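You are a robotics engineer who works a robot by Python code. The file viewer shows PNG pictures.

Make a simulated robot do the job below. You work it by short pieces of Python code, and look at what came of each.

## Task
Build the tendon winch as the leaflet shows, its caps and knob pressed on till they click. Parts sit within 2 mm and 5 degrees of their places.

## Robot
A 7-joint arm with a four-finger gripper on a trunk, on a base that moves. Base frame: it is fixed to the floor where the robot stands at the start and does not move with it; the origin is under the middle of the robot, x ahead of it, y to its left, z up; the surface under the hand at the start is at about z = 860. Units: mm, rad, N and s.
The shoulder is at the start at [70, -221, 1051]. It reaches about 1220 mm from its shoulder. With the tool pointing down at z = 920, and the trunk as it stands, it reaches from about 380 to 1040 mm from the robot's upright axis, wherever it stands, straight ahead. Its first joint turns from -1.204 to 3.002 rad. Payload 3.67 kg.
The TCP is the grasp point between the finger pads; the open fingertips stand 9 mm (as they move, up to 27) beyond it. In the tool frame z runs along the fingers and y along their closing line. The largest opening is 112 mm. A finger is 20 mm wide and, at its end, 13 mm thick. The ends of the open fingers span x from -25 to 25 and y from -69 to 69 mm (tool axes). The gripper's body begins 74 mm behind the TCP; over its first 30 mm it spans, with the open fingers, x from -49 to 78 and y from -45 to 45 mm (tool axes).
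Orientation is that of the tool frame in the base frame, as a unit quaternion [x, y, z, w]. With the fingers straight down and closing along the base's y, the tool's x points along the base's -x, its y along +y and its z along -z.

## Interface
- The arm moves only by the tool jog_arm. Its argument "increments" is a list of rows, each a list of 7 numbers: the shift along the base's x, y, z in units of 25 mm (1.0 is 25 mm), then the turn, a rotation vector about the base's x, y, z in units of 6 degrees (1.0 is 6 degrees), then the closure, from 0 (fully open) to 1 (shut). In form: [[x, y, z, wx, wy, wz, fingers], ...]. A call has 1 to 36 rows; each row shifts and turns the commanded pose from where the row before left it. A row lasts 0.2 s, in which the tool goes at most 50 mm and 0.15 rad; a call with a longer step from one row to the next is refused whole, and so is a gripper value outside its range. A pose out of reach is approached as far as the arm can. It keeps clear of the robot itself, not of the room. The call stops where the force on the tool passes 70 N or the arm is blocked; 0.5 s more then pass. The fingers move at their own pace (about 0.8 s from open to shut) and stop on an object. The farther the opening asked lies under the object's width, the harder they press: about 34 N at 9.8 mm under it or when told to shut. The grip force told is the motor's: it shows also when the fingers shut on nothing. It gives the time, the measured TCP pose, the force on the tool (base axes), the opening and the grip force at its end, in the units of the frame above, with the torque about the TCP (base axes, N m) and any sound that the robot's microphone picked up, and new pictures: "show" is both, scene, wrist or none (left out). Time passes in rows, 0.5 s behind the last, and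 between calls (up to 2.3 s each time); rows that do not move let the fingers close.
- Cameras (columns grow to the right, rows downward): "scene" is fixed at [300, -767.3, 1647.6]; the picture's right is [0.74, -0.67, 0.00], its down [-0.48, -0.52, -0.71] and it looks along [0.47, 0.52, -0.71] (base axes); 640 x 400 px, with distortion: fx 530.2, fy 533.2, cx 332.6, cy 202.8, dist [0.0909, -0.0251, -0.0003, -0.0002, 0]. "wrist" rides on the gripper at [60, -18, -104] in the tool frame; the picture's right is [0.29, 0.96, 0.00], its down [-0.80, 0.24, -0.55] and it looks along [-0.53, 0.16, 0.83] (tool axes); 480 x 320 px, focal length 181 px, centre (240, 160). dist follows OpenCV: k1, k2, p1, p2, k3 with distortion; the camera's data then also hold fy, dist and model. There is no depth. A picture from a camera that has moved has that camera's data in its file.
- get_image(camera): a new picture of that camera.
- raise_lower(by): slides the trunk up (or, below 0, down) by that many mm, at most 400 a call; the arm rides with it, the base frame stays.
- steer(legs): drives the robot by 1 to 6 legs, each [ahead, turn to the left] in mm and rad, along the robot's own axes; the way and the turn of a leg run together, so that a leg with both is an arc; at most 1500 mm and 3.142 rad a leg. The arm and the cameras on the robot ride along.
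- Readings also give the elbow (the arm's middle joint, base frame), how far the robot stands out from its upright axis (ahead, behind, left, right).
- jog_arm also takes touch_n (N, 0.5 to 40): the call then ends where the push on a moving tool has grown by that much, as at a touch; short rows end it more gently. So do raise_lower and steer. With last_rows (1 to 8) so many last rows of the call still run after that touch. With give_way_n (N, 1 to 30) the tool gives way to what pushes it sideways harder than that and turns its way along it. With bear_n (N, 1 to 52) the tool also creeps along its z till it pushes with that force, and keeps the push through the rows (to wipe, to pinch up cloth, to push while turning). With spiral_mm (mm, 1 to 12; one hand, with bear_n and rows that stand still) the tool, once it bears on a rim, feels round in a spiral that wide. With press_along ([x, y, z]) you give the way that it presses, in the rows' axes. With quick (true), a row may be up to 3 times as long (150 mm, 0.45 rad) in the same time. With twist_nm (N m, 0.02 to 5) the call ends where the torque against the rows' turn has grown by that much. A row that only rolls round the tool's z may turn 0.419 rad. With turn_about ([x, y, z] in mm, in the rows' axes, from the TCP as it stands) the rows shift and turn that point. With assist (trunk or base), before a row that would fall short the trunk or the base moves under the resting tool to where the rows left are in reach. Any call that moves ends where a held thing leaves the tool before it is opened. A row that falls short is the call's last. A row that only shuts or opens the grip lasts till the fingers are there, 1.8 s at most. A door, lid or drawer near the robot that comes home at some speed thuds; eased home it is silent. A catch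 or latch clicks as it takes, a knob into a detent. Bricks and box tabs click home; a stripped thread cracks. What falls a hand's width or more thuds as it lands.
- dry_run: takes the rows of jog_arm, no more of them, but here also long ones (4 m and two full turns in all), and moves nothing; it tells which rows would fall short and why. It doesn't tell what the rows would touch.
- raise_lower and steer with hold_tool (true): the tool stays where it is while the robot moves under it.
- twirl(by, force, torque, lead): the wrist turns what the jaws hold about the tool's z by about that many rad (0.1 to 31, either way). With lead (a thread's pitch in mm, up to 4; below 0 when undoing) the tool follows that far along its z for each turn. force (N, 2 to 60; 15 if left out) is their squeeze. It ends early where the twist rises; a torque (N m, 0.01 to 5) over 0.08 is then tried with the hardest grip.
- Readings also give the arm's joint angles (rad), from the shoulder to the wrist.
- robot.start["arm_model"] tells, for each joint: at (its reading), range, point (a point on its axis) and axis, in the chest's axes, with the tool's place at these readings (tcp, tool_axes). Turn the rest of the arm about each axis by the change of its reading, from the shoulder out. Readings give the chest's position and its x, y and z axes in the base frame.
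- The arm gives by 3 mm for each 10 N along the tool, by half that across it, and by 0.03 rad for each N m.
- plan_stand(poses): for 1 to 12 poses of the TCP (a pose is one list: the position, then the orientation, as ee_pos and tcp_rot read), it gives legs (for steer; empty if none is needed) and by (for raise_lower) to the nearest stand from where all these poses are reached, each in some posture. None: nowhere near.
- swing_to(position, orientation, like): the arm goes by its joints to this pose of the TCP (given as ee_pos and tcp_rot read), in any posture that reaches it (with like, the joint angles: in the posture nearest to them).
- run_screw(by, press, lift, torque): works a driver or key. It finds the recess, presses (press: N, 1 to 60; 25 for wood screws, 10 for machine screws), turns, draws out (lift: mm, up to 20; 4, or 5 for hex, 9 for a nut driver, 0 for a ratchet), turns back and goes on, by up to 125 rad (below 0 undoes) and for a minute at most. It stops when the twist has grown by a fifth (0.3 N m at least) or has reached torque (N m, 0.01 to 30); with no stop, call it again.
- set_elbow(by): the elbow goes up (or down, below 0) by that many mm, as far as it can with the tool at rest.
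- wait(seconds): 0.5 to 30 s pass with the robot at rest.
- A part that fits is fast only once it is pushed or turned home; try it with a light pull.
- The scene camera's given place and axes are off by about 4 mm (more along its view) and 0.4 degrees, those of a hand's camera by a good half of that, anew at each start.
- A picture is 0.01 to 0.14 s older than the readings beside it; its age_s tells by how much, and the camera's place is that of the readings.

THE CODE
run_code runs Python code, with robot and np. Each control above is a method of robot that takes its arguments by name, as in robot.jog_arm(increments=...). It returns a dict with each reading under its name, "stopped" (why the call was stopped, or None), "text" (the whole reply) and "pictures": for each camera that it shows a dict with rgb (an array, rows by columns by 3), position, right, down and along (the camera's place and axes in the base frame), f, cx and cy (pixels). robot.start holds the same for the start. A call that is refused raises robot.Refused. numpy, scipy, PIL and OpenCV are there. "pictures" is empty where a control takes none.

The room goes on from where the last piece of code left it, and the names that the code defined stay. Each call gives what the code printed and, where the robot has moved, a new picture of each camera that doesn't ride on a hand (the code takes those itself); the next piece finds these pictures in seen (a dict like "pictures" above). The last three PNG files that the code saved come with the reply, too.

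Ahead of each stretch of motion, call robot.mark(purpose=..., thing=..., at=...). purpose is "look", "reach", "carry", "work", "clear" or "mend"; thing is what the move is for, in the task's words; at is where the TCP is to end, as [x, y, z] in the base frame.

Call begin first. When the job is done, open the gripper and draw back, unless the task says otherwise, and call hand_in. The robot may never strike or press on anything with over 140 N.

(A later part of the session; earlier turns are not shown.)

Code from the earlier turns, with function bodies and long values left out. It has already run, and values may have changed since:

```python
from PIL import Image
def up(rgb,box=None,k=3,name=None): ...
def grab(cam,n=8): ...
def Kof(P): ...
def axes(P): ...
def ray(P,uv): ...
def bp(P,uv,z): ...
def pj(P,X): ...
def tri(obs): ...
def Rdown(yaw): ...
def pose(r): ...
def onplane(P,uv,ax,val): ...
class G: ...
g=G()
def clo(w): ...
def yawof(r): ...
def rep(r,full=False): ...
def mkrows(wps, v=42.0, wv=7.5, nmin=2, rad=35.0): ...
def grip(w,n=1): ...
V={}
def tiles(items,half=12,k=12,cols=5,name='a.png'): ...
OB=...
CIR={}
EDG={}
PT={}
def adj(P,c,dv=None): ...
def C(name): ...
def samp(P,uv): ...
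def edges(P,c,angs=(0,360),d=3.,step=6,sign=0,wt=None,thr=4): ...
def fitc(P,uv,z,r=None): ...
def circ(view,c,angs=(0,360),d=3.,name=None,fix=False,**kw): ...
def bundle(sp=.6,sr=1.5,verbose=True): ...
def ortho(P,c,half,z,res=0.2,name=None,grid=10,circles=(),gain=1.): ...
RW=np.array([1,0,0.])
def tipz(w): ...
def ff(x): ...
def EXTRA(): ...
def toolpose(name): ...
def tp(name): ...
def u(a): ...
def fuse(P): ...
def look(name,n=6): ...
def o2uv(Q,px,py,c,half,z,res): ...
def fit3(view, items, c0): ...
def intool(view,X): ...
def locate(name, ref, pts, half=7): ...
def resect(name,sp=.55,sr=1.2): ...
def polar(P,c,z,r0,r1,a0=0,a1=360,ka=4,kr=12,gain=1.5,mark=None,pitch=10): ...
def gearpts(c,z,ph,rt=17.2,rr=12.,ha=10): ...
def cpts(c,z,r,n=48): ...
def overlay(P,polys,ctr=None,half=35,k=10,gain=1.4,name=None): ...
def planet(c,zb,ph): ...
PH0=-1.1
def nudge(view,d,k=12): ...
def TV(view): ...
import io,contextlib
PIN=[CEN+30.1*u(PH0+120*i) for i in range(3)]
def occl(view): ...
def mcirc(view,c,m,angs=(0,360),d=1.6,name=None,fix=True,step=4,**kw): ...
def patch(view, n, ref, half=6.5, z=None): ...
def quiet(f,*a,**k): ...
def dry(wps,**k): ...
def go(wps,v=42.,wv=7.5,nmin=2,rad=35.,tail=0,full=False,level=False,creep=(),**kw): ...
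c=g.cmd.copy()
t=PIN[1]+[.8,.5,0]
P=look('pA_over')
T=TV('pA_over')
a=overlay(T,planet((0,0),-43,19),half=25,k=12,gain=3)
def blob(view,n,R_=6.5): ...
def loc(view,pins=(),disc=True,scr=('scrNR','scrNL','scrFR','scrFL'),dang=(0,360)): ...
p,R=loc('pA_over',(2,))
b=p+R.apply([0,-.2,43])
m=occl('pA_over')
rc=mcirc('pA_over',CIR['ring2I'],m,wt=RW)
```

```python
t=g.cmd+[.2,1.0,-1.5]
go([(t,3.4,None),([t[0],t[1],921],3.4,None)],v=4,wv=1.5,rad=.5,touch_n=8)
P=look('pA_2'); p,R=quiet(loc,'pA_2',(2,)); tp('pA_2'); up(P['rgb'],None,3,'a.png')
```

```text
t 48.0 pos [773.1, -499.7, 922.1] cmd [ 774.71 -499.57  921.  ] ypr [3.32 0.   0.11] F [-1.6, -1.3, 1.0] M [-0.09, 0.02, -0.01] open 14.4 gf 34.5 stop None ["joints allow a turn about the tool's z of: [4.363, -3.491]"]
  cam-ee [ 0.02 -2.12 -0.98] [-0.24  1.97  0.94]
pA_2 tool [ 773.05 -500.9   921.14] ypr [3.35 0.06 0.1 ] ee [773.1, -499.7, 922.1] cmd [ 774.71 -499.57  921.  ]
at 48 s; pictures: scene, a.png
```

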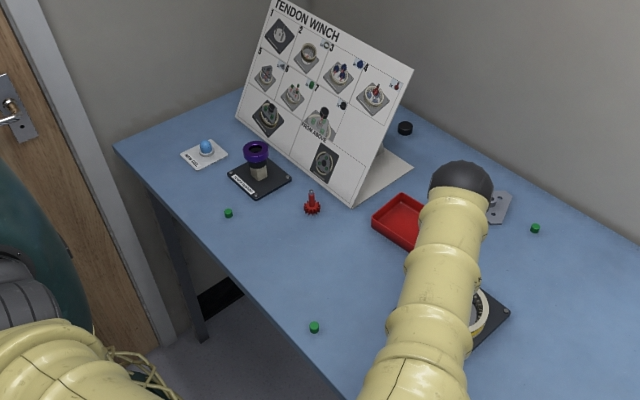

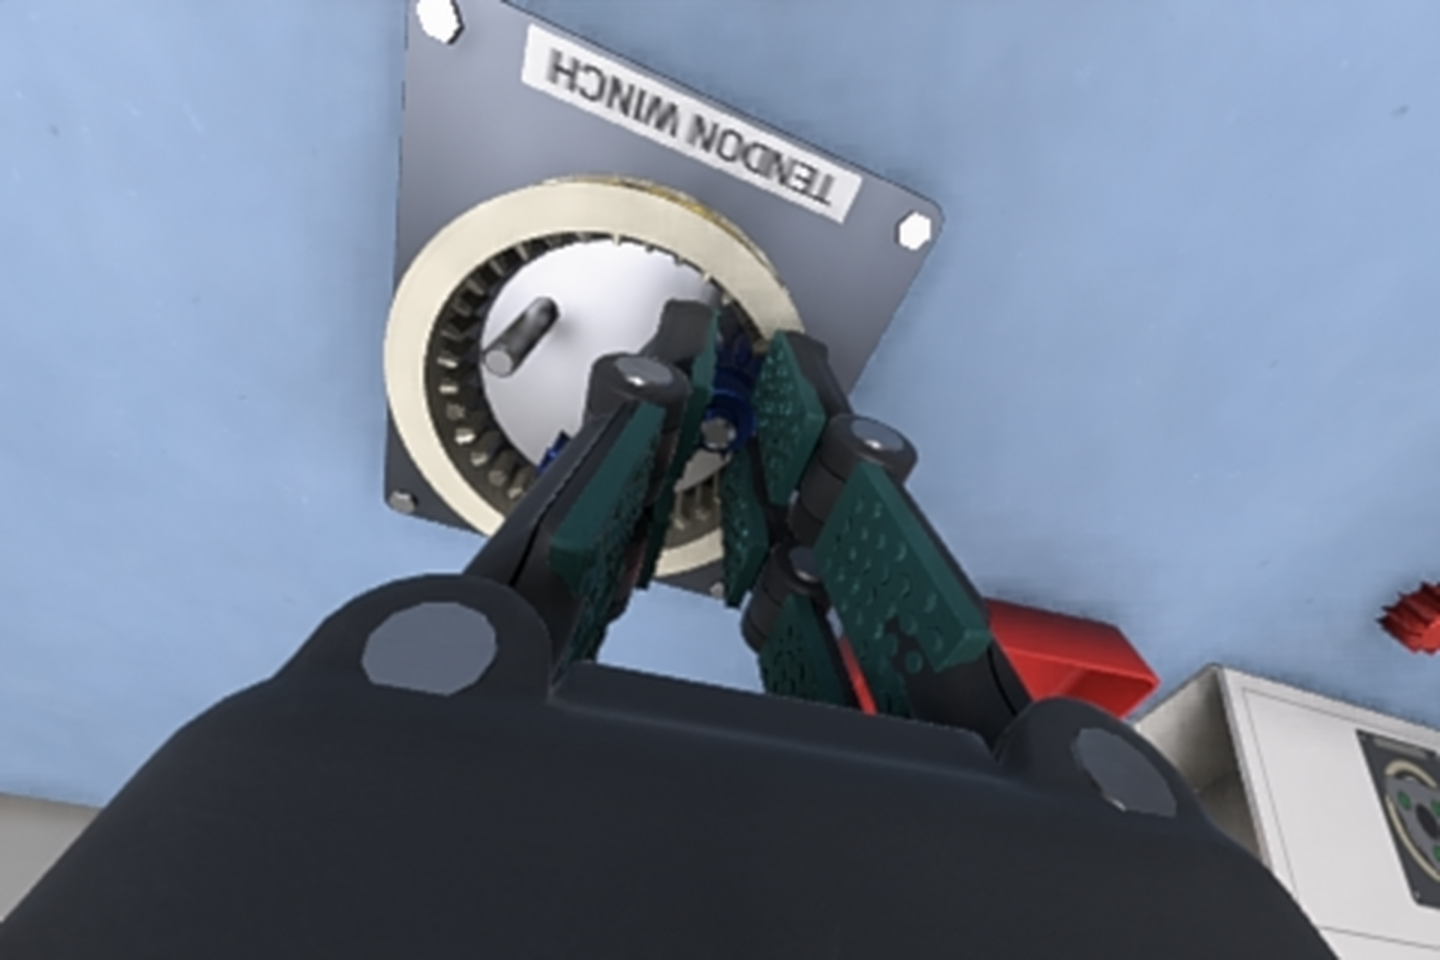

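```python
robot.mark(purpose='clear',thing='planet gear 2',at=[773.7,-501,921])
grip(30)
P=look('pA_rel'); p,R=quiet(loc,'pA_rel',(2,)); tp('pA_rel')
a=overlay(C('pA_rel'),planet(PIN[1],868.6,-5.6),half=30,k=10,gain=2.5)
SC=C('S0'); PLC=bp(SC,(453.5,163.8),882); print('plC',PLC)
b=overlay(SC,planet(PLC,858,15),half=15,k=20,gain=1.6)
Image.fromarray(np.hstack([a,b])).save('a.png')
print('leaf foot',bp(SC,[(352,208.7),(414.5,167.5),(235,117)],858.5)); print('leaf top',onplane(SC,[(414,69.5)],1,-229)); print('back edge',bp(SC,[(640,248),(413,110),(555,197)],858))
print('knob',bp(SC,(405.4,125.5),876),'capB',bp(SC,(314.1,325.5),871.2))
c=g.cmd; dry([([c[0],c[1],965],None,30),([PLC[0],PLC[1],965],3,34),([PLC[0],PLC[1],901],3,34)])
```

```text
t 48.6 pos [772.6, -499.5, 922.5] cmd [ 774.71 -499.57  921.  ] ypr [3.32 0.   0.11] F [-0.4, -1.1, 0.2] M [-0.01, 0.04, 0.01] open 29.4 gf 0.0 stop None ['mean force: [0.07, -0.89, -0.28]', "joints allow a turn about the tool's z of: [4.363, -3.491]"]
  cam-ee [-0.01 -2.15 -0.99] [0.11 2.2  1.36]
pA_rel tool [ 772.55 -500.69  921.62] ypr [3.37 0.06 0.12] ee [772.6, -499.5, 922.5] cmd [ 774.71 -499.57  921.  ]
plC [1076.48 -298.98  882.  ]
leaf foot [[ 837.05 -230.77  858.5 ]
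 [1027.4  -233.6   858.5 ]
 [ 840.73  193.1   858.5 ]]
leaf top [[ 990.27 -229.   1118.2 ]]
back edge [[1164.31 -670.43  858.  ]
 [1186.59  -86.94  858.  ]
 [1170.8  -492.12  858.  ]]
knob [1107.24 -131.44  876.  ] capB [ 594.71 -391.48  871.2 ]
dry: 14 every row is in reach
at 49 s; pictures: scene, a.png
```

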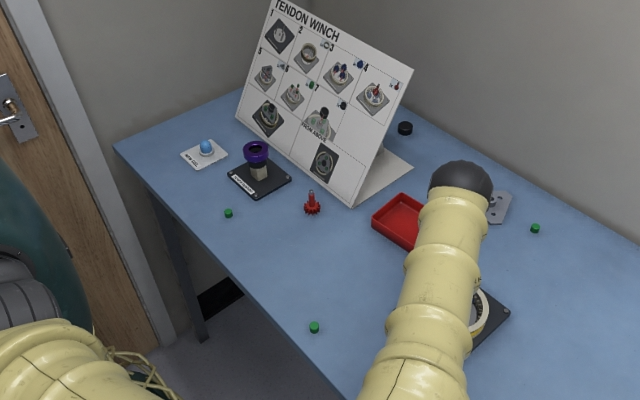

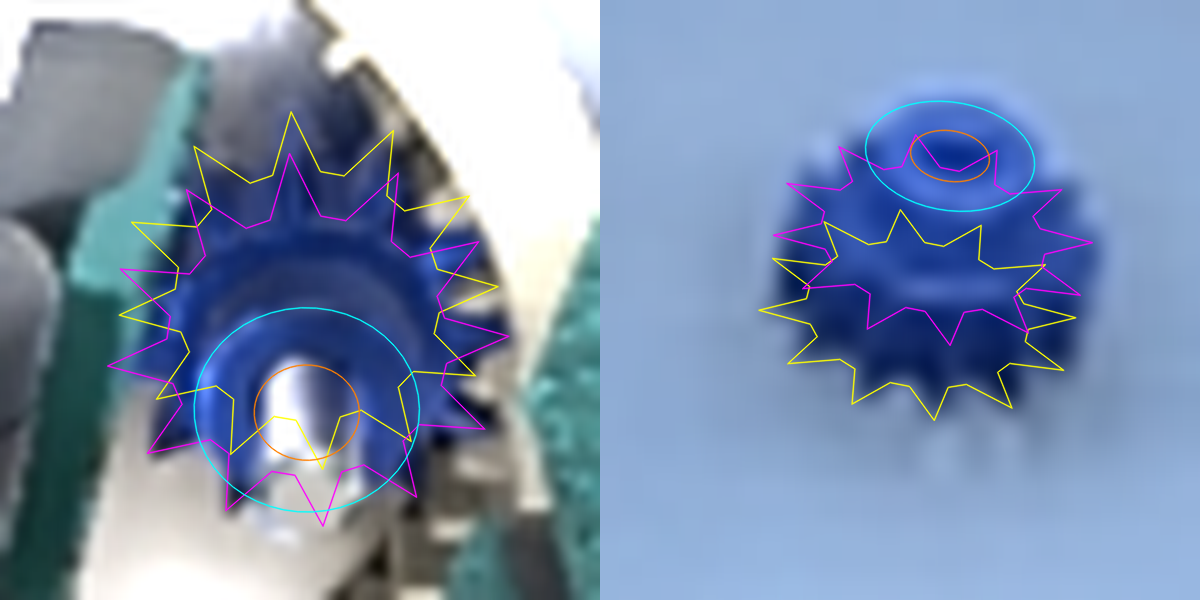

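```python
robot.mark(purpose='reach',thing='planet gear 3',at=[1076.5,-299,901.5])
c=g.cmd.copy(); go([([c[0],c[1],965],None,30),([1077,-298.5,975],-3,36),([1077,-298.5,940],-3,36)],rad=28)
P=look('plC_hi'); tp('plC_hi'); up(P['rgb'],None,3,'b.png'); print(g.r['elbow'],g.r['joint angles'],g.r['chest position'])
V['S3']=grab('scene',8)
a=overlay(C('plC_hi'),planet(PLC,858,16),half=25,k=12,name='a.png')
```

```text
t 51.7 pos [1077.5, -298.1, 944.2] cmd [1077.  -298.5  940. ] ypr [-3.21 -0.35  0.1 ] F [0.6, 0.2, 0.0] M [-0.03, -0.02, 0.02] open 35.7 gf 0.0 stop None ["joints allow a turn about the tool's z of: [3.491, -3.491]"]
  cam-ee [-0.66  1.04 -2.31] [-0.07  1.79  0.77]
plC_hi tool [1077.17 -297.58  943.04] ypr [-3.19 -0.3   0.1 ] ee [1077.5, -298.1, 944.2] cmd [1077.  -298.5  940. ]
[633.6, -460.7, 1268.2] [2.122, 0.518, 0.752, 1.227, -0.927, -1.297, 0.469] [158.5, -1.2, 1050.9]
at 52 s; pictures: scene, b.png, a.png
```

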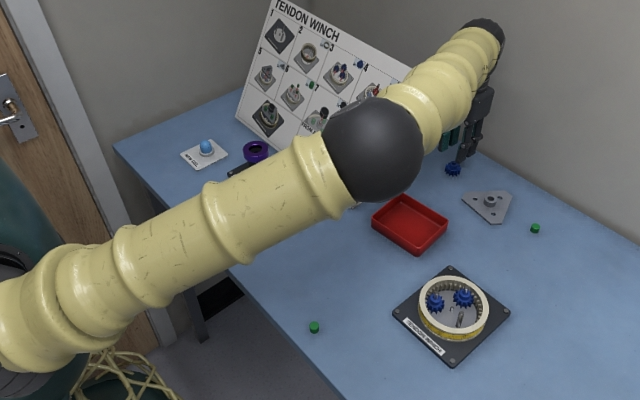

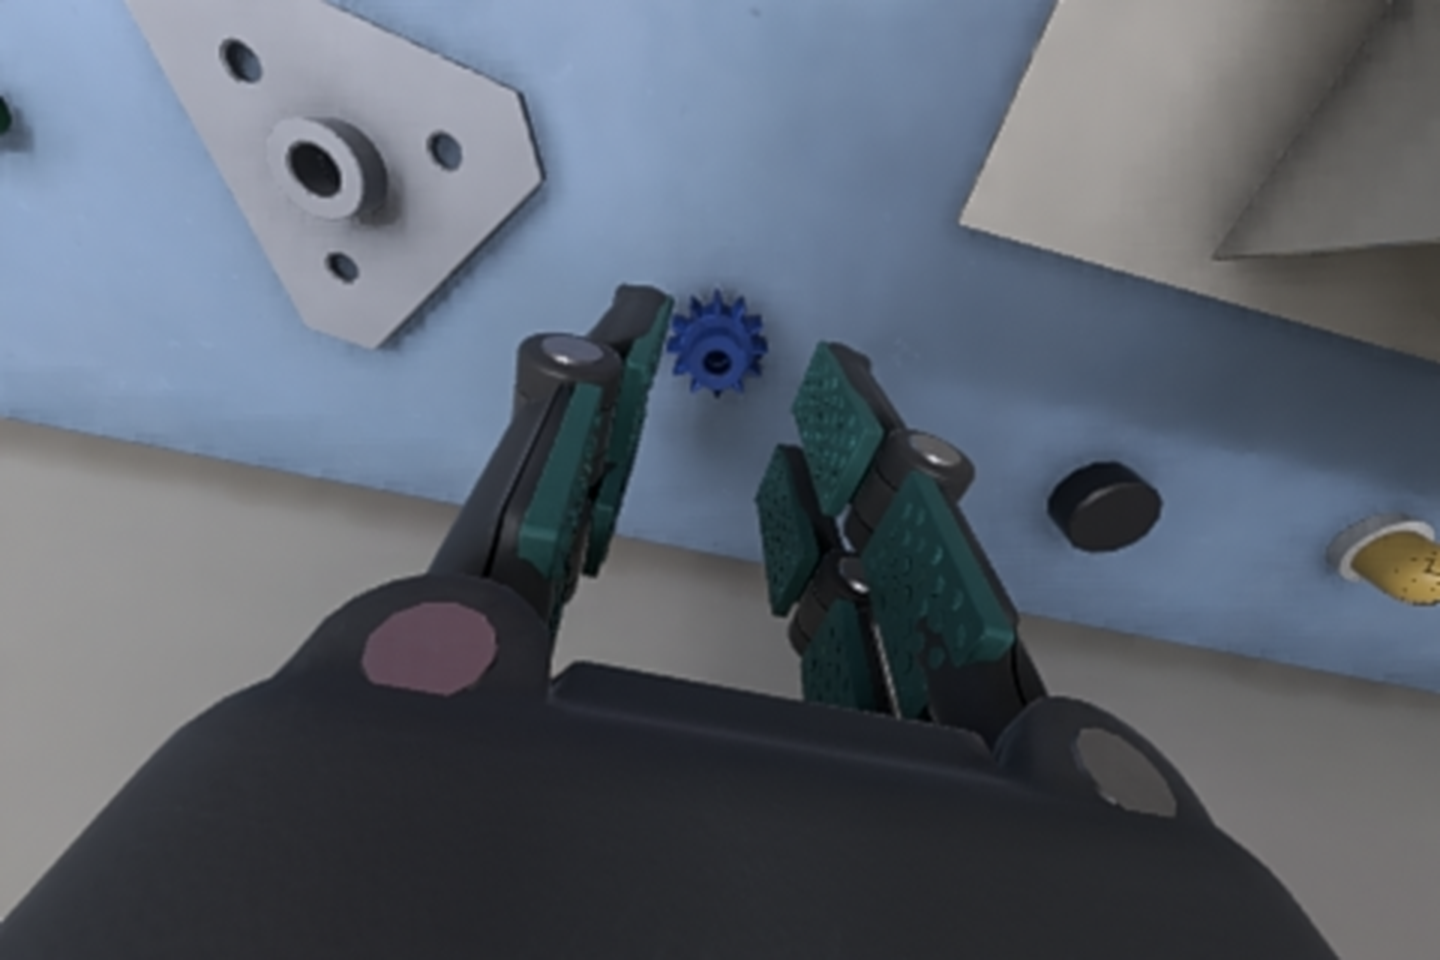

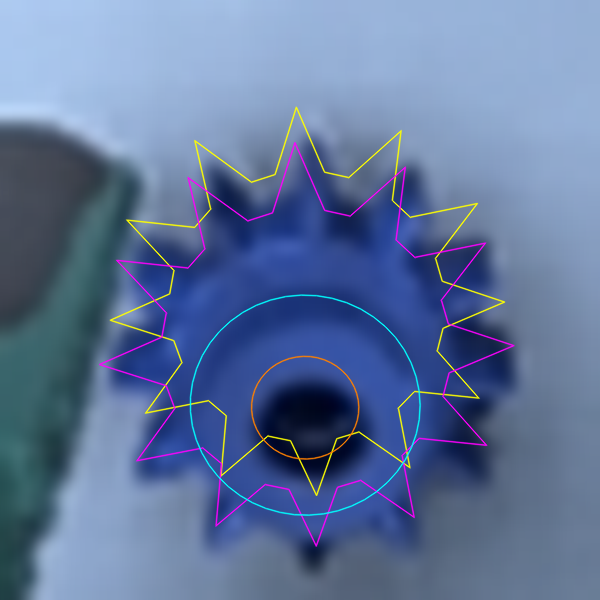

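```python
OB.update({('plC','S0'):(453.5,163.8),('plC','plC_hi'):tuple(pj(C('plC_hi'),PLC)+[6/12,22/12]),('car','plC_hi'):(104.6,56.2),
('knob','S0'):(405.4,125.5),('knob','plC_hi'):(371,172.5),('leafB','S0'):(414.8,167.5),('leafB','plC_hi'):(319.5,74.7),
('h1','plC_hi'):(148.1,50.1),('h2','plC_hi'):(80.4,20.3),('h0','plC_hi'):(114.1,89),('h1','S0'):(475.1,199),('h0','S0'):(500.1,197.8),('h2','S0'):(493.4,214.2)})
for k in [k for k in EDG if k[0].startswith('ring2') and k[1] not in ('ring_done','S1','pB_over')]: EDG.pop(k)
for k in [k for k in EDG if k[1] in ('pB_2','pB_3','pB_4','pA_2')]: EDG.pop(k)
for k in [k for k in OB if k[1] in ('pB_2','pB_3','pB_4','pA_2','ring_set2')]: OB.pop(k)
E0=EXTRA
def EXTRA(): return np.r_[E0(),(PT['plC'][2]-PT['plB'][2])/.1,(PT['pin2'][2]-PT['pin1'][2])/.1,(PT['h0'][2]-PT['h1'][2])/.1,(PT['h0'][2]-PT['h2'][2])/.1]
bundle(sp=.6,sr=1.2); tp('plC_hi')
Q=C('plC_hi')
a=overlay(Q,planet(PT['plC'],858,14),half=25,k=14); b=ortho(Q,PT['car'],70,PT['h0'][2],.2,circles=[[*PT['car'],11],[*PT['h0'],4.4],[*PT['h1'],4.4],[*PT['h2'],4.4]])
Image.fromarray(np.hstack([a,b])).save('a.png')
ortho(Q,(1080,-150),170,859,.34,'b.png',grid=20)
```

```text
cost 84.80667943494743 w [ 0.41 -1.48  1.64  3.06 -2.4   2.76] sd [0.21 0.26 0.39 1.45 0.94 0.99] s [ 1.99  0.05 -5.97 -6.61 -5.09  4.96]
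 dv pA_over [-0.5  -0.26  0.24 -0.17  0.61  0.31]
 dv pA_rel [ 0.06 -0.05 -0.22  0.11 -0.02  0.11]
 dv pB_over [-0.08 -0.49  0.18  0.04  0.56 -0.13]
 dv pB_rel [ 0.12 -0.15 -0.2   0.13 -0.1  -0.15]
 dv plB_hi [ 0.27  0.73 -0.2  -0.38 -0.66  0.21]
 dv plC_hi [-0.22 -0.45 -0.06 -0.11 -0.    0.02]
 dv ring_done [ 0.11  0.71  0.39  0.18 -0.2  -0.61]
 dv ring_grip [ 0.13 -0.7   0.84 -0.64 -0.43 -2.01]
 dv ring_hi [-0.04 -0.1   0.33 -0.24  0.3   1.33]
 dv ring_lo [-0.06 -0.24  0.01  1.09  0.29  0.34]
 dv ring_over [ 0.29  0.65 -0.27 -0.14 -0.36 -0.68]
 dv ring_set [ 0.13  0.25 -0.67 -0.23 -0.56  0.05]
 dv start [-0.26  0.28 -0.32  0.56  0.41  0.75]
  capA [638.05 -74.95 871.03] max res 0.44
  capC [1059.28 -515.77  871.03] max res 0.08
  car [1051.3  -415.38  877.84] max res 0.14
  corner [569.92 295.78 857.23] max res 0.20
  h0 [1081.32 -419.99  863.79] max res 0.04
  h1 [1040.96 -387.13  863.78] max res 0.07
  h2 [1032.4  -438.44  863.79] max res 0.11
  knob [1106.88 -131.71  875.6 ] max res 0.33
  lab1 [ 711.63 -568.18  865.95] max res 0.28
  lab2 [ 722.59 -568.66  866.28] max res 0.18
  lab4 [ 724.17 -483.85  866.29] max res 0.51
  leafB [1024.84 -234.85  861.93] max res 0.43
  pin0 [ 818.75 -527.92  907.89] max res 0.24
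  pin1 [ 773.86 -500.91  907.88] max res 0.28
  pin2 [ 772.73 -553.09  907.8 ] max res 0.35
  plA [613.49  21.84 881.8 ] max res 0.24
  plB [ 689.26 -204.77  881.79] max res 0.45
  plC [1077.88 -298.55  881.79] max res 0.30
  scrFL [ 859.07 -468.85  869.  ] max res 0.44
  scrFR [ 857.21 -588.53  868.99] max res 0.28
  scrNL [ 719.25 -465.84  869.  ] max res 0.23
  scrNR [ 717.48 -586.09  869.03] max res 0.27
  stub [ 788.46 -527.43  878.2 ] max res 0.25
  suntop [ 774.47 -176.38  912.16] max res 0.09
  disc [ 788.41 -527.33  868.62   41.93]
  ring2I [ 788.33 -527.14  891.84   47.53]
  ring2O [ 788.39 -527.08  891.79   57.24]
  ringI [ 702.71 -327.56  884.06   47.43]
  ringO [ 702.67 -327.51  884.02   57.13]
plC_hi tool [1076.96 -298.04  942.98] ypr [-3.18 -0.3   0.1 ] ee [1077.5, -298.1, 944.2] cmd [1077.  -298.5  940. ]
at 52 s; pictures: a.png, b.png
```

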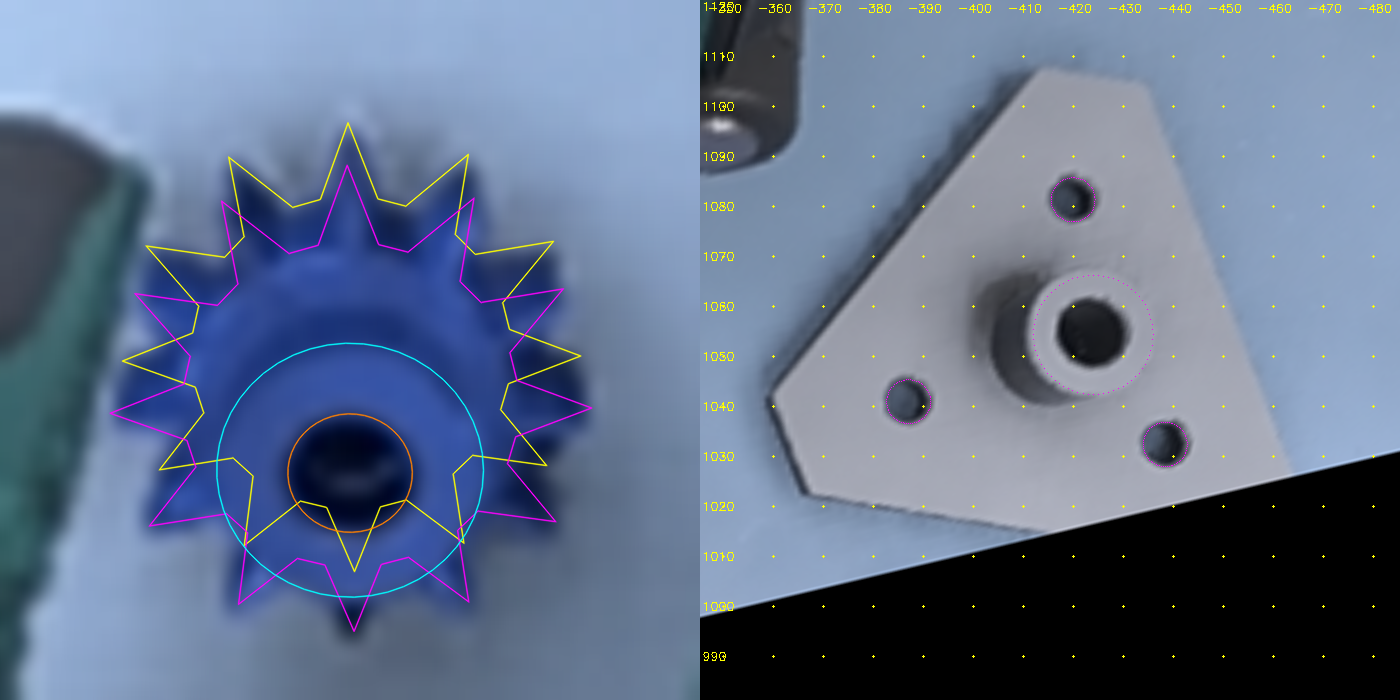

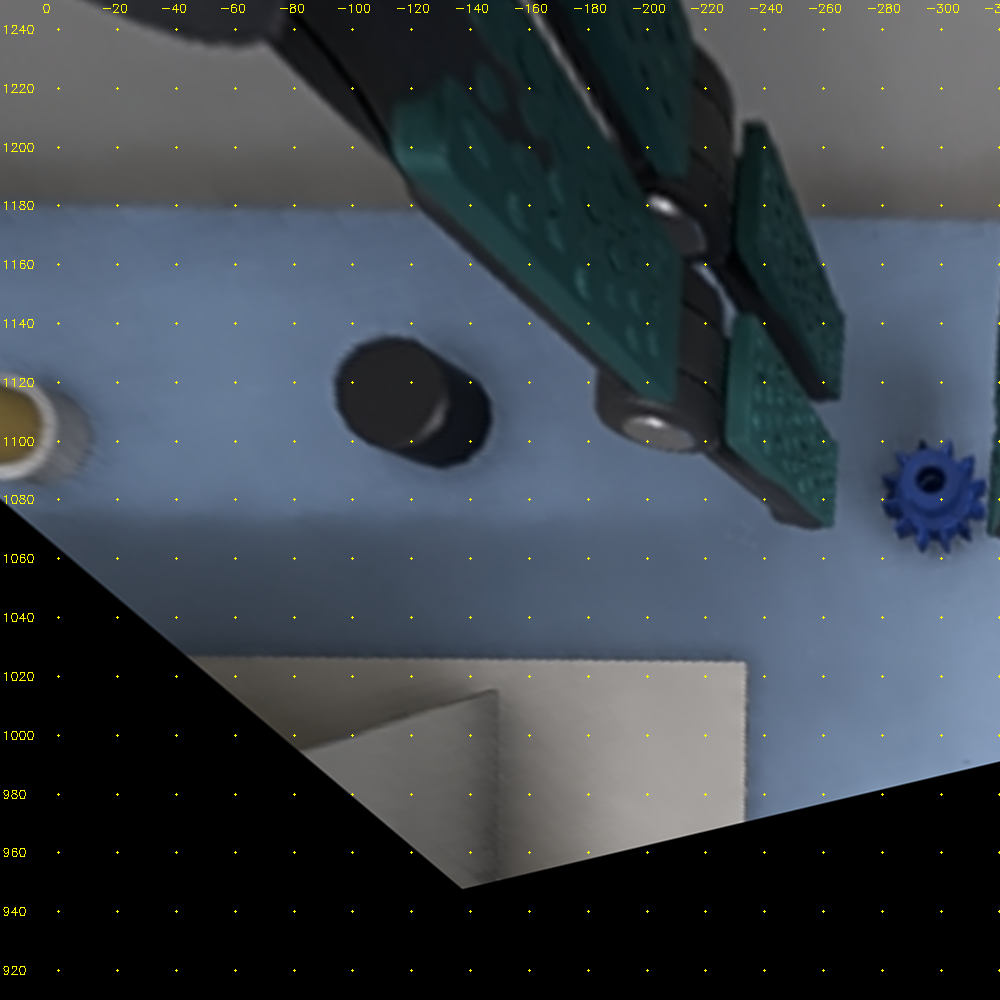

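```python
CEN=np.array([788.43,-527.33,0]); PIN=[CEN+30.1*u(PH0+120*i) for i in range(3)]
robot.mark(purpose='reach',thing='planet gear 3',at=[1077.9,-298.5,902])
go([([1078,-298.7,900],-3,36)],v=20)
grip(4)
P=look('plC_grip'); p,R=tp('plC_grip'); HC=p[2]-858.3
assert 12<g.r['opening']<17
robot.mark(purpose='carry',thing='planet gear 3',at=[772.8,-553.1,921])
c=g.cmd.copy(); t=PIN[2]+[1.2,1.2,0]
go([([c[0],c[1],965],None,4),([t[0],t[1],985],7.4,4),([t[0],t[1],954.5],7.4,4)],rad=30,creep=(3,1.5,.7))
P=look('pC_over'); up(P['rgb'],None,3,'b.png'); p,R=loc('pC_over',(),dang=(170,300)); b=p+R.apply([0,-.2,HC]); print('bottom',b,'need',PIN[2][:2]-b[:2])
T=TV('pC_over')
a=overlay(T,planet((0,0),-HC,17.2),half=25,k=12,gain=3); b=ortho(T,(0,0),15,24-HC,.05,gain=4,circles=[[0,0,24-HC,9],[0,0,24-HC,4.2]],grid=5)
m=occl('pC_over'); rc=mcirc('pC_over',CIR['ring2I'],m,wt=RW)
Image.fromarray(np.vstack([np.hstack([a,b]),polar(C('pC_over'),rc,882,38,50,130,280,8,gain=2,mark=2.4),polar(C('S3'),rc,882,38,50,-60,90,8,gain=2,mark=2.4)])).save('a.png')
```

```text
t 53.1 pos [1078.6, -300.7, 900.8] cmd [1078.  -298.7  900. ] ypr [-3.21 -0.35  0.1 ] F [0.7, -0.1, -0.4] M [0.0, 0.01, 0.05] open 35.7 gf 0.0 stop None ["joints allow a turn about the tool's z of: [3.491, -3.491]"]
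t 53.9 pos [1077.3, -299.1, 901.7] cmd [1078.  -298.7  900. ] ypr [-3.21 -0.35  0.1 ] F [0.4, 0.5, 3.4] M [-0.04, 0.0, -0.03] open 14.5 gf 33.5 stop None ['mean force: [-0.29, 0.09, 2.25]', "joints allow a turn about the tool's z of: [3.491, -3.491]"]
  cam-ee [-0.76 -1.73 -1.68] [-0.7   2.78  0.58]
plC_grip tool [1076.92 -299.97  900.86] ypr [-3.19 -0.27  0.08] ee [1077.3, -299.1, 901.7] cmd [1078.  -298.7  900. ]
t 57.8 pos [773.5, -551.0, 955.3] cmd [ 774.08 -551.9   954.5 ] ypr [ 7.   -0.22  0.13] F [-0.5, -0.2, 0.1] M [0.02, 0.01, 0.0] open 14.5 gf 34.2 stop None ["joints allow a turn about the tool's z of: [4.538, -3.316]"]
  cam-ee [-0.74 -1.22 -0.85] [-3.06 -0.88 -0.17]
  scrNR area 50 [-0.27  1.48  0.  ]
  scrNL area 51 [-0.17  2.17  0.  ]
  disc [ 788.8  -528.45  868.62   41.93] n 7 / 11 rms 0.22
resect [-0.26  0.06 -0.08 -0.8  -0.17  2.54] cost 38.3
pC_over tool [ 772.82 -551.48  954.79] ypr [ 7.14 -0.26 -0.  ] ee [773.5, -551.0, 955.3] cmd [ 774.08 -551.9   954.5 ]
bottom [ 773.04 -551.68  912.23] need [-0.16 -1.42]
  None [ 788.87 -526.25  891.84   47.53] n 26 / 27 rms 0.15
at 58 s; pictures: scene, b.png, a.png
```

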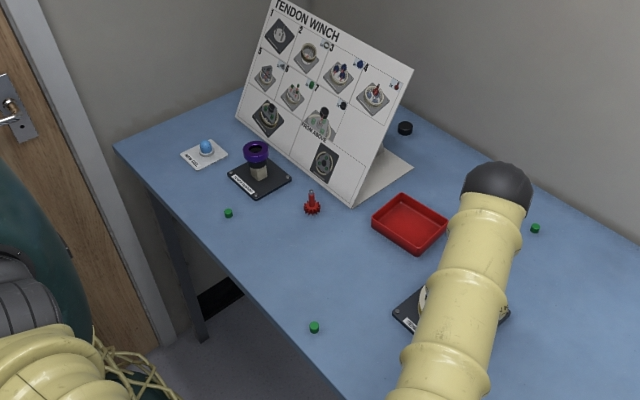

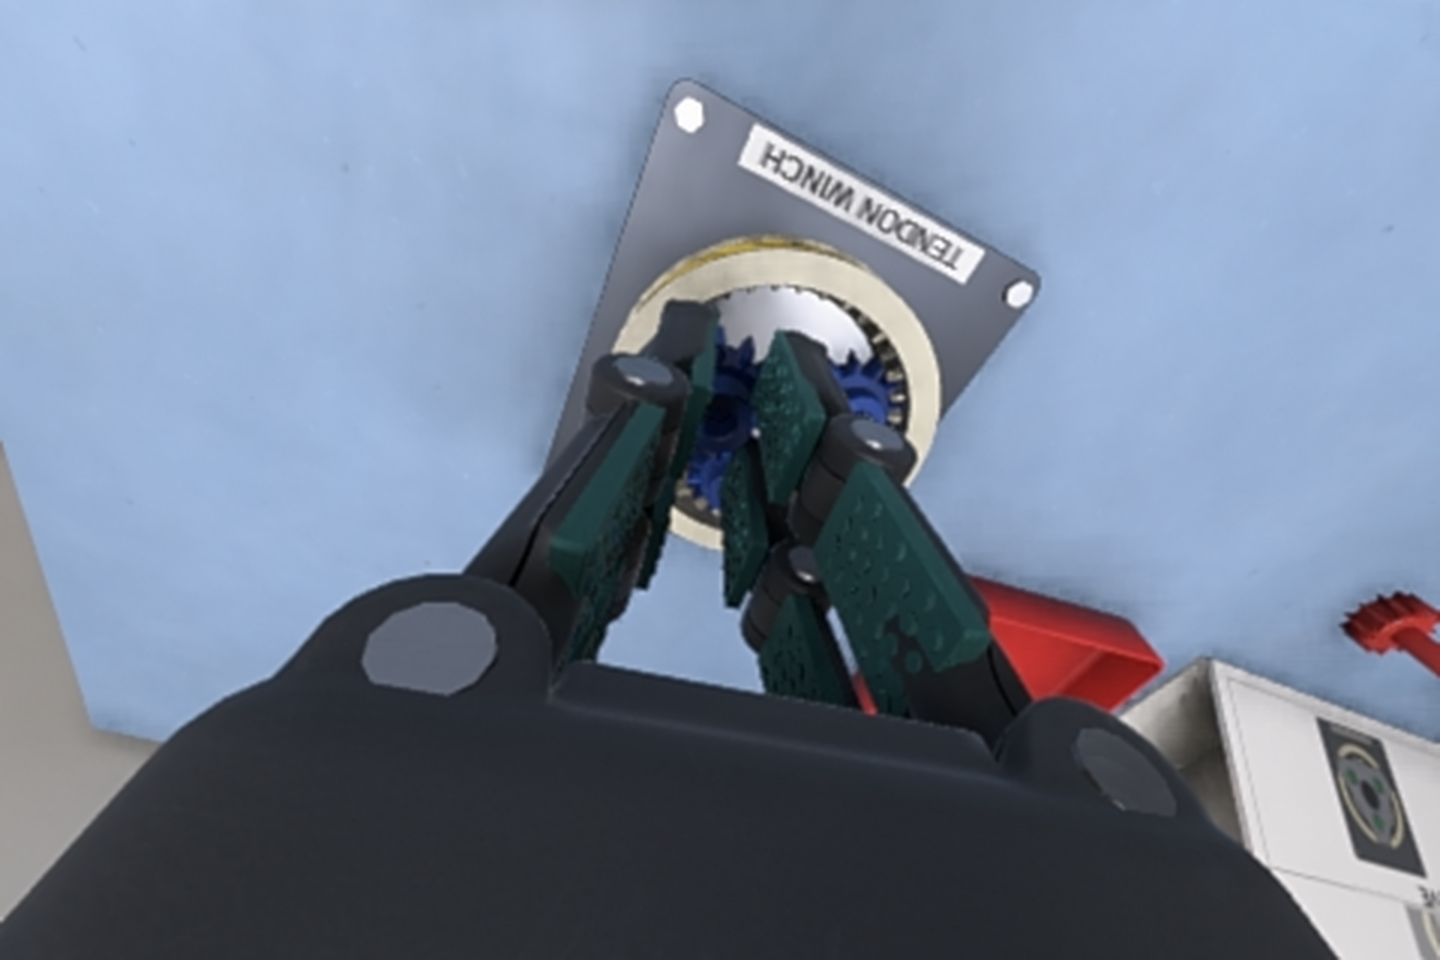

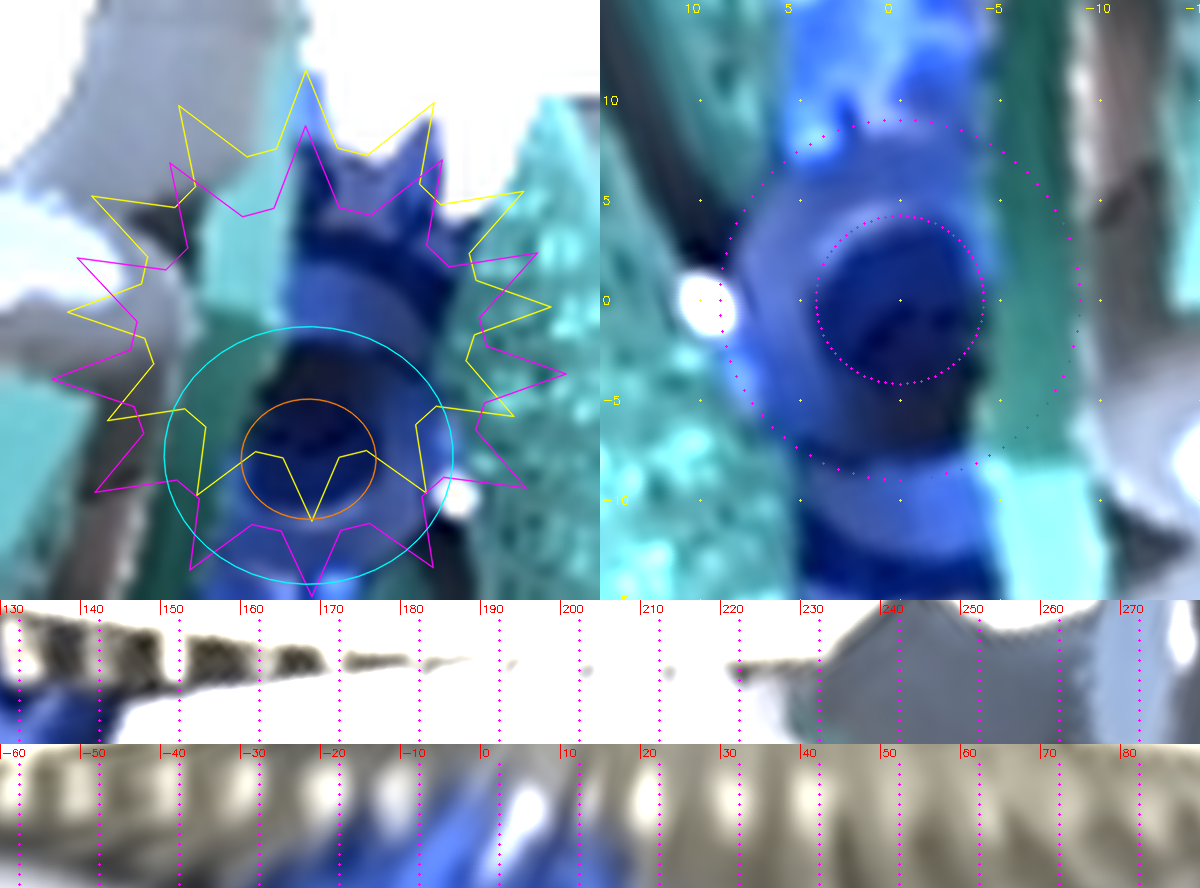

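```python
p,R=loc('pC_over',(),disc=False); b=p+R.apply([0,-.2,HC]); print('bottom',b,'need',PIN[2][:2]-b[:2])
rc=mcirc('pC_over',CIR['ring2I'],m,wt=RW); mcirc('pC_over',CIR['ring2O'],m,wt=[-1,-1,1],angs=(-30,180))
rs=circ('S3',CIR['ring2I'],(0,360),2,wt=RW); circ('S3',CIR['ring2O'],(-60,130),2,wt=-RW)
Image.fromarray(np.vstack([polar(C('pC_over'),rc,882,38,50,130,280,8,gain=1.2,mark=2.4),polar(C('S3'),rs,882,38,50,-60,90,8,gain=2,mark=2.4),polar(C('pA_rel'),rs,882,38,50,190,340,8,gain=2,mark=2.4)])).save('a.png')
Q=C('pC_over'); tiles([(n,Q,pj(Q,PT[n])) for n in ('scrNR','scrNL','lab1','lab2','lab4')],half=10,name='b.png')
```

```text
scrNR area 49 [-0.14 -0.02  0.  ]
  scrNL area 51 [0.28 0.23 0.  ]
resect [-0.45 -0.91 -0.88 -0.55  0.19  0.78] cost 2.8
pC_over tool [ 772.64 -552.53  953.97] ypr [ 7.04 -0.24  0.01] ee [773.5, -551.0, 955.3] cmd [ 774.08 -551.9   954.5 ]
bottom [ 772.84 -552.73  911.42] need [ 0.04 -0.38]
  None [ 788.61 -527.59  891.84   47.53] n 27 / 27 rms 0.14
  None [ 788.68 -527.36  891.79   57.24] n 18 / 19 rms 0.14
None S3 [ 788.54 -527.48  891.84   47.57] n 54 / 60 rms 0.16
None S3 [ 788.45 -527.71  891.79   57.29] n 31 / 32 rms 0.21
at 58 s; pictures: a.png, b.png
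```

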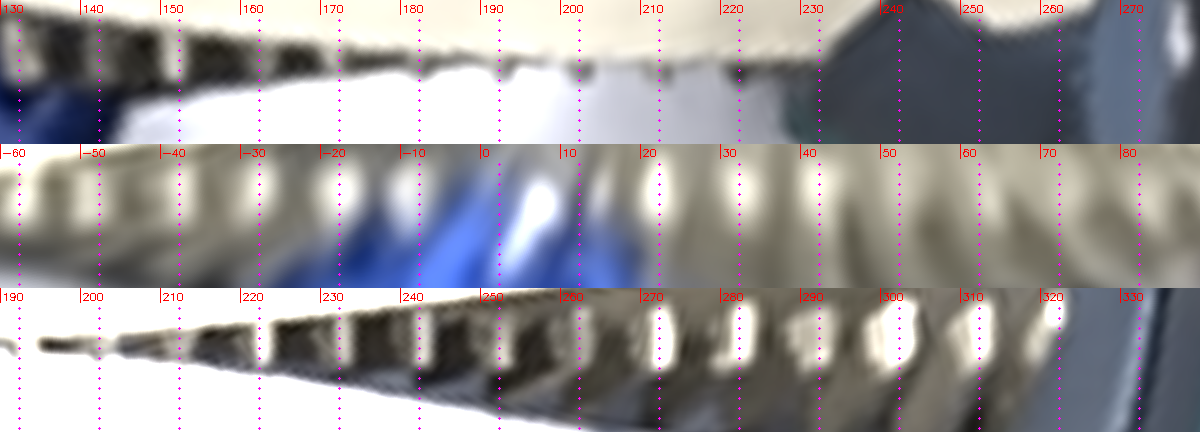

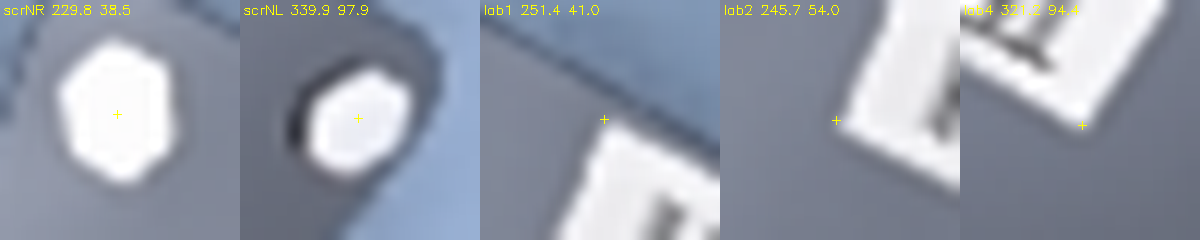

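```python
t=g.cmd+[0,-.3,-1.5]
go([(t,None,None),([t[0],t[1],921],None,None)],v=4,rad=.5,touch_n=8)
P=look('pC_2'); p,R=quiet(loc,'pC_2',(),disc=False); tp('pC_2'); up(P['rgb'],(160,40,360,200),5,'a.png')
def sun(c,zb,ph): return [gearpts(c,zb+1,ph),gearpts(c,zb+12,ph),cpts(c,zb+14,5),cpts(c,zb+45,5),cpts(c,zb+54,3.)]
Image.fromarray(np.hstack([overlay(C(v),sun(PT['suntop'],858.2,24),ctr=pj(C(v),PT['suntop']-[0,0,25]),half=h,k=600//(2*h)) for v,h in (('plB_hi',30),('plB_grip',30),('S0',20))])).save('b.png')
```

```text
t 60.6 pos [772.9, -553.1, 920.8] cmd [ 774.08 -552.2   921.  ] ypr [ 7.   -0.11  0.12] F [-2.4, 0.6, -0.4] M [-0.01, 0.07, 0.0] open 14.5 gf 33.8 stop None ["joints allow a turn about the tool's z of: [4.538, -3.316]"]
  cam-ee [-0.92 -0.47  0.43] [-2.39 -0.56  1.53]
pC_2 tool [ 772.95 -553.14  920.42] ypr [ 7.09 -0.13  0.05] ee [772.9, -553.1, 920.8] cmd [ 774.08 -552.2   921.  ]
at 61 s; pictures: scene, a.png, b.png
```

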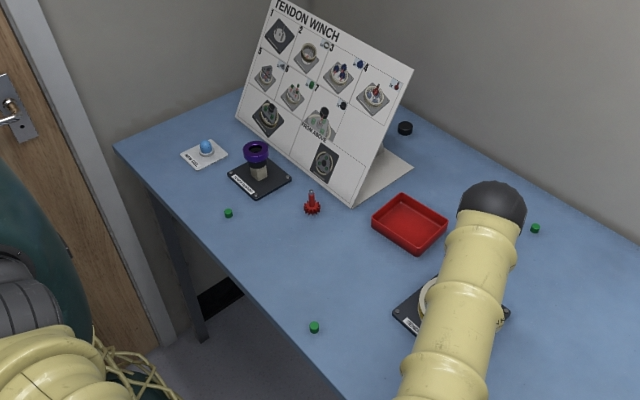

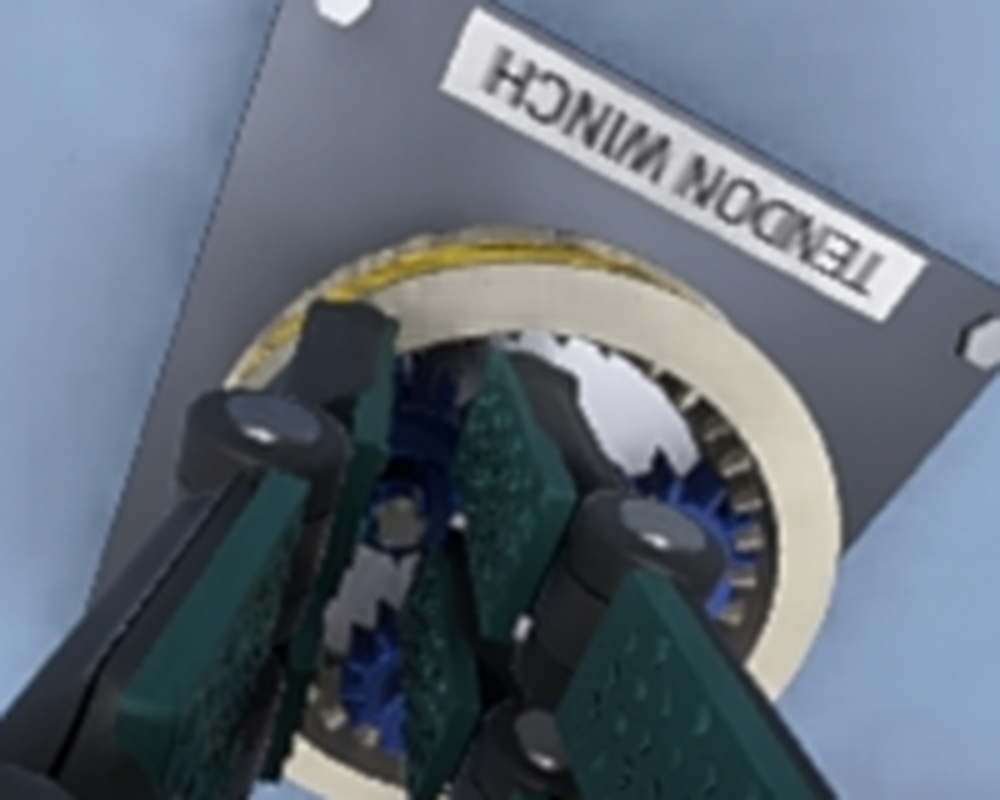

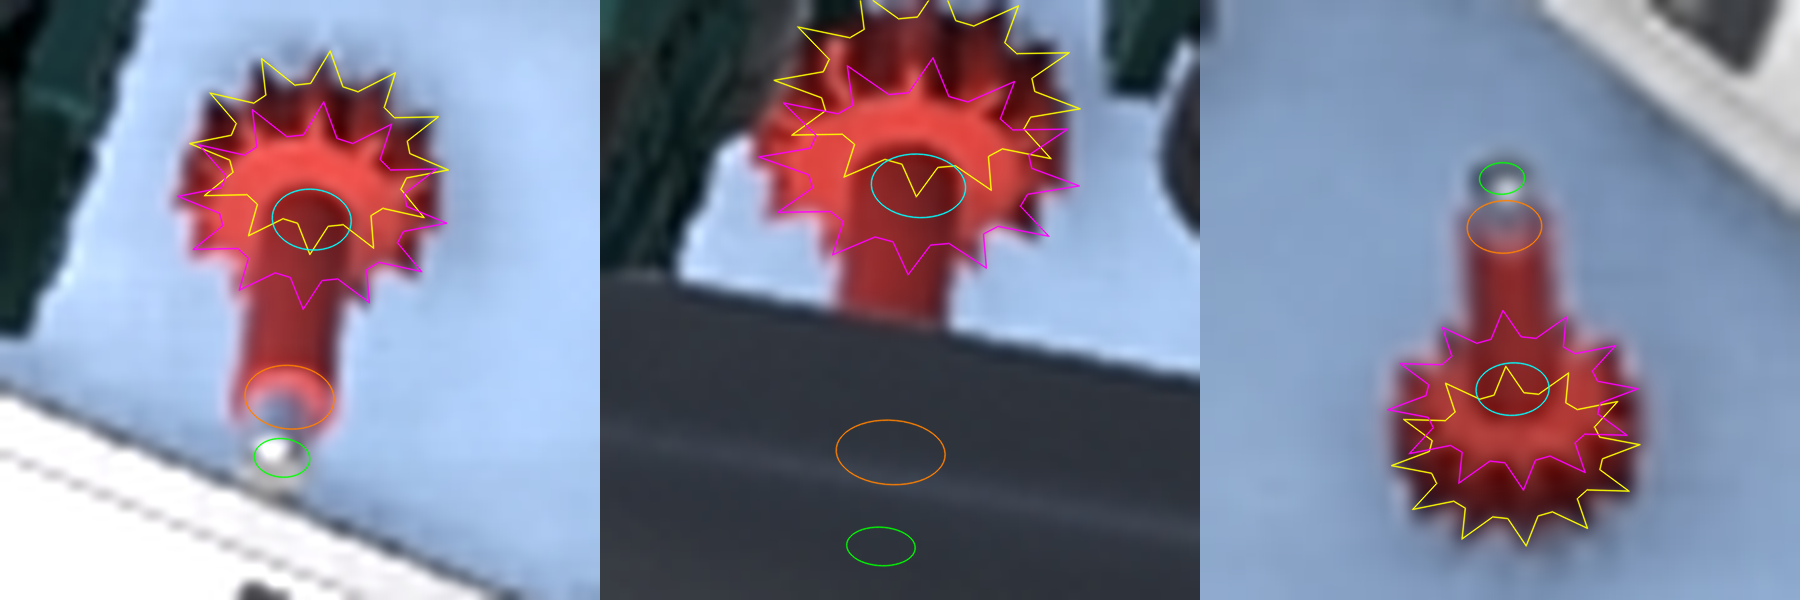

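```python
robot.mark(purpose='clear',thing='planet gear 3',at=[772.9,-553.1,921])
grip(28)
P=look('pC_rel'); p,R=quiet(loc,'pC_rel',(),disc=False)
a=overlay(C('pC_rel'),planet(PIN[2],868.6,-5.6),half=30,k=10,gain=2.5)
SUN=np.array([774.5,-177,0]); t=SUN+15*u(7)+[.3,.8,0]
robot.mark(purpose='reach',thing='sun gear',at=[float(t[0]),float(t[1]),921])
c=g.cmd.copy(); go([([c[0],c[1],968],None,28),([t[0],t[1],975],None,34),([t[0],t[1],920],None,34)],rad=25)
P=look('sun_lo'); tp('sun_lo'); up(P['rgb'],None,3,'b.png')
def sun(c,zb,ph): return [gearpts(c,zb+1,ph),gearpts(c,zb+12,ph),cpts(c,zb+14,5.9),cpts(c,zb+46,5.9),cpts(c,zb+56,3.)]
b=overlay(C('sun_lo'),sun(SUN,858.2,26),ctr=pj(C('sun_lo'),SUN+[0,0,880]),half=30,k=10)
V['S4']=grab('scene',8)
c=overlay(C('S4'),sum([planet(PIN[i],868.6,-5.6)[1:3] for i in range(3)],[]),ctr=(452,305),half=30,k=10)
Image.fromarray(np.hstack([a,b,c])).save('a.png')
```

```text
t 61.3 pos [773.4, -553.2, 920.9] cmd [ 774.08 -552.2   921.  ] ypr [ 7.11 -0.11  0.12] F [0.2, 0.1, 2.0] M [-0.01, 0.0, 0.0] open 27.7 gf 0.1 stop None ['mean force: [-0.12, -0.02, 0.3]', "joints allow a turn about the tool's z of: [4.538, -3.316]"]
  cam-ee [-0.89 -0.49  0.47] [-1.66 -0.88 -0.38]
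t 64.5 pos [789.3, -175.7, 920.4] cmd [ 789.69 -174.37  920.  ] ypr [ 7.    0.11 -0.12] F [-0.3, 0.1, 0.7] M [0.02, -0.04, 0.01] open 33.5 gf 0.1 stop None ["joints allow a turn about the tool's z of: [3.316, -4.014]"]
  cam-ee [-0.68 -0.15  0.01] [ 1.25 -0.74  1.09]
sun_lo tool [ 788.96 -175.78  920.41] ypr [ 7.03  0.09 -0.09] ee [789.3, -175.7, 920.4] cmd [ 789.69 -174.37  920.  ]
at 65 s; pictures: scene, b.png, a.png
```

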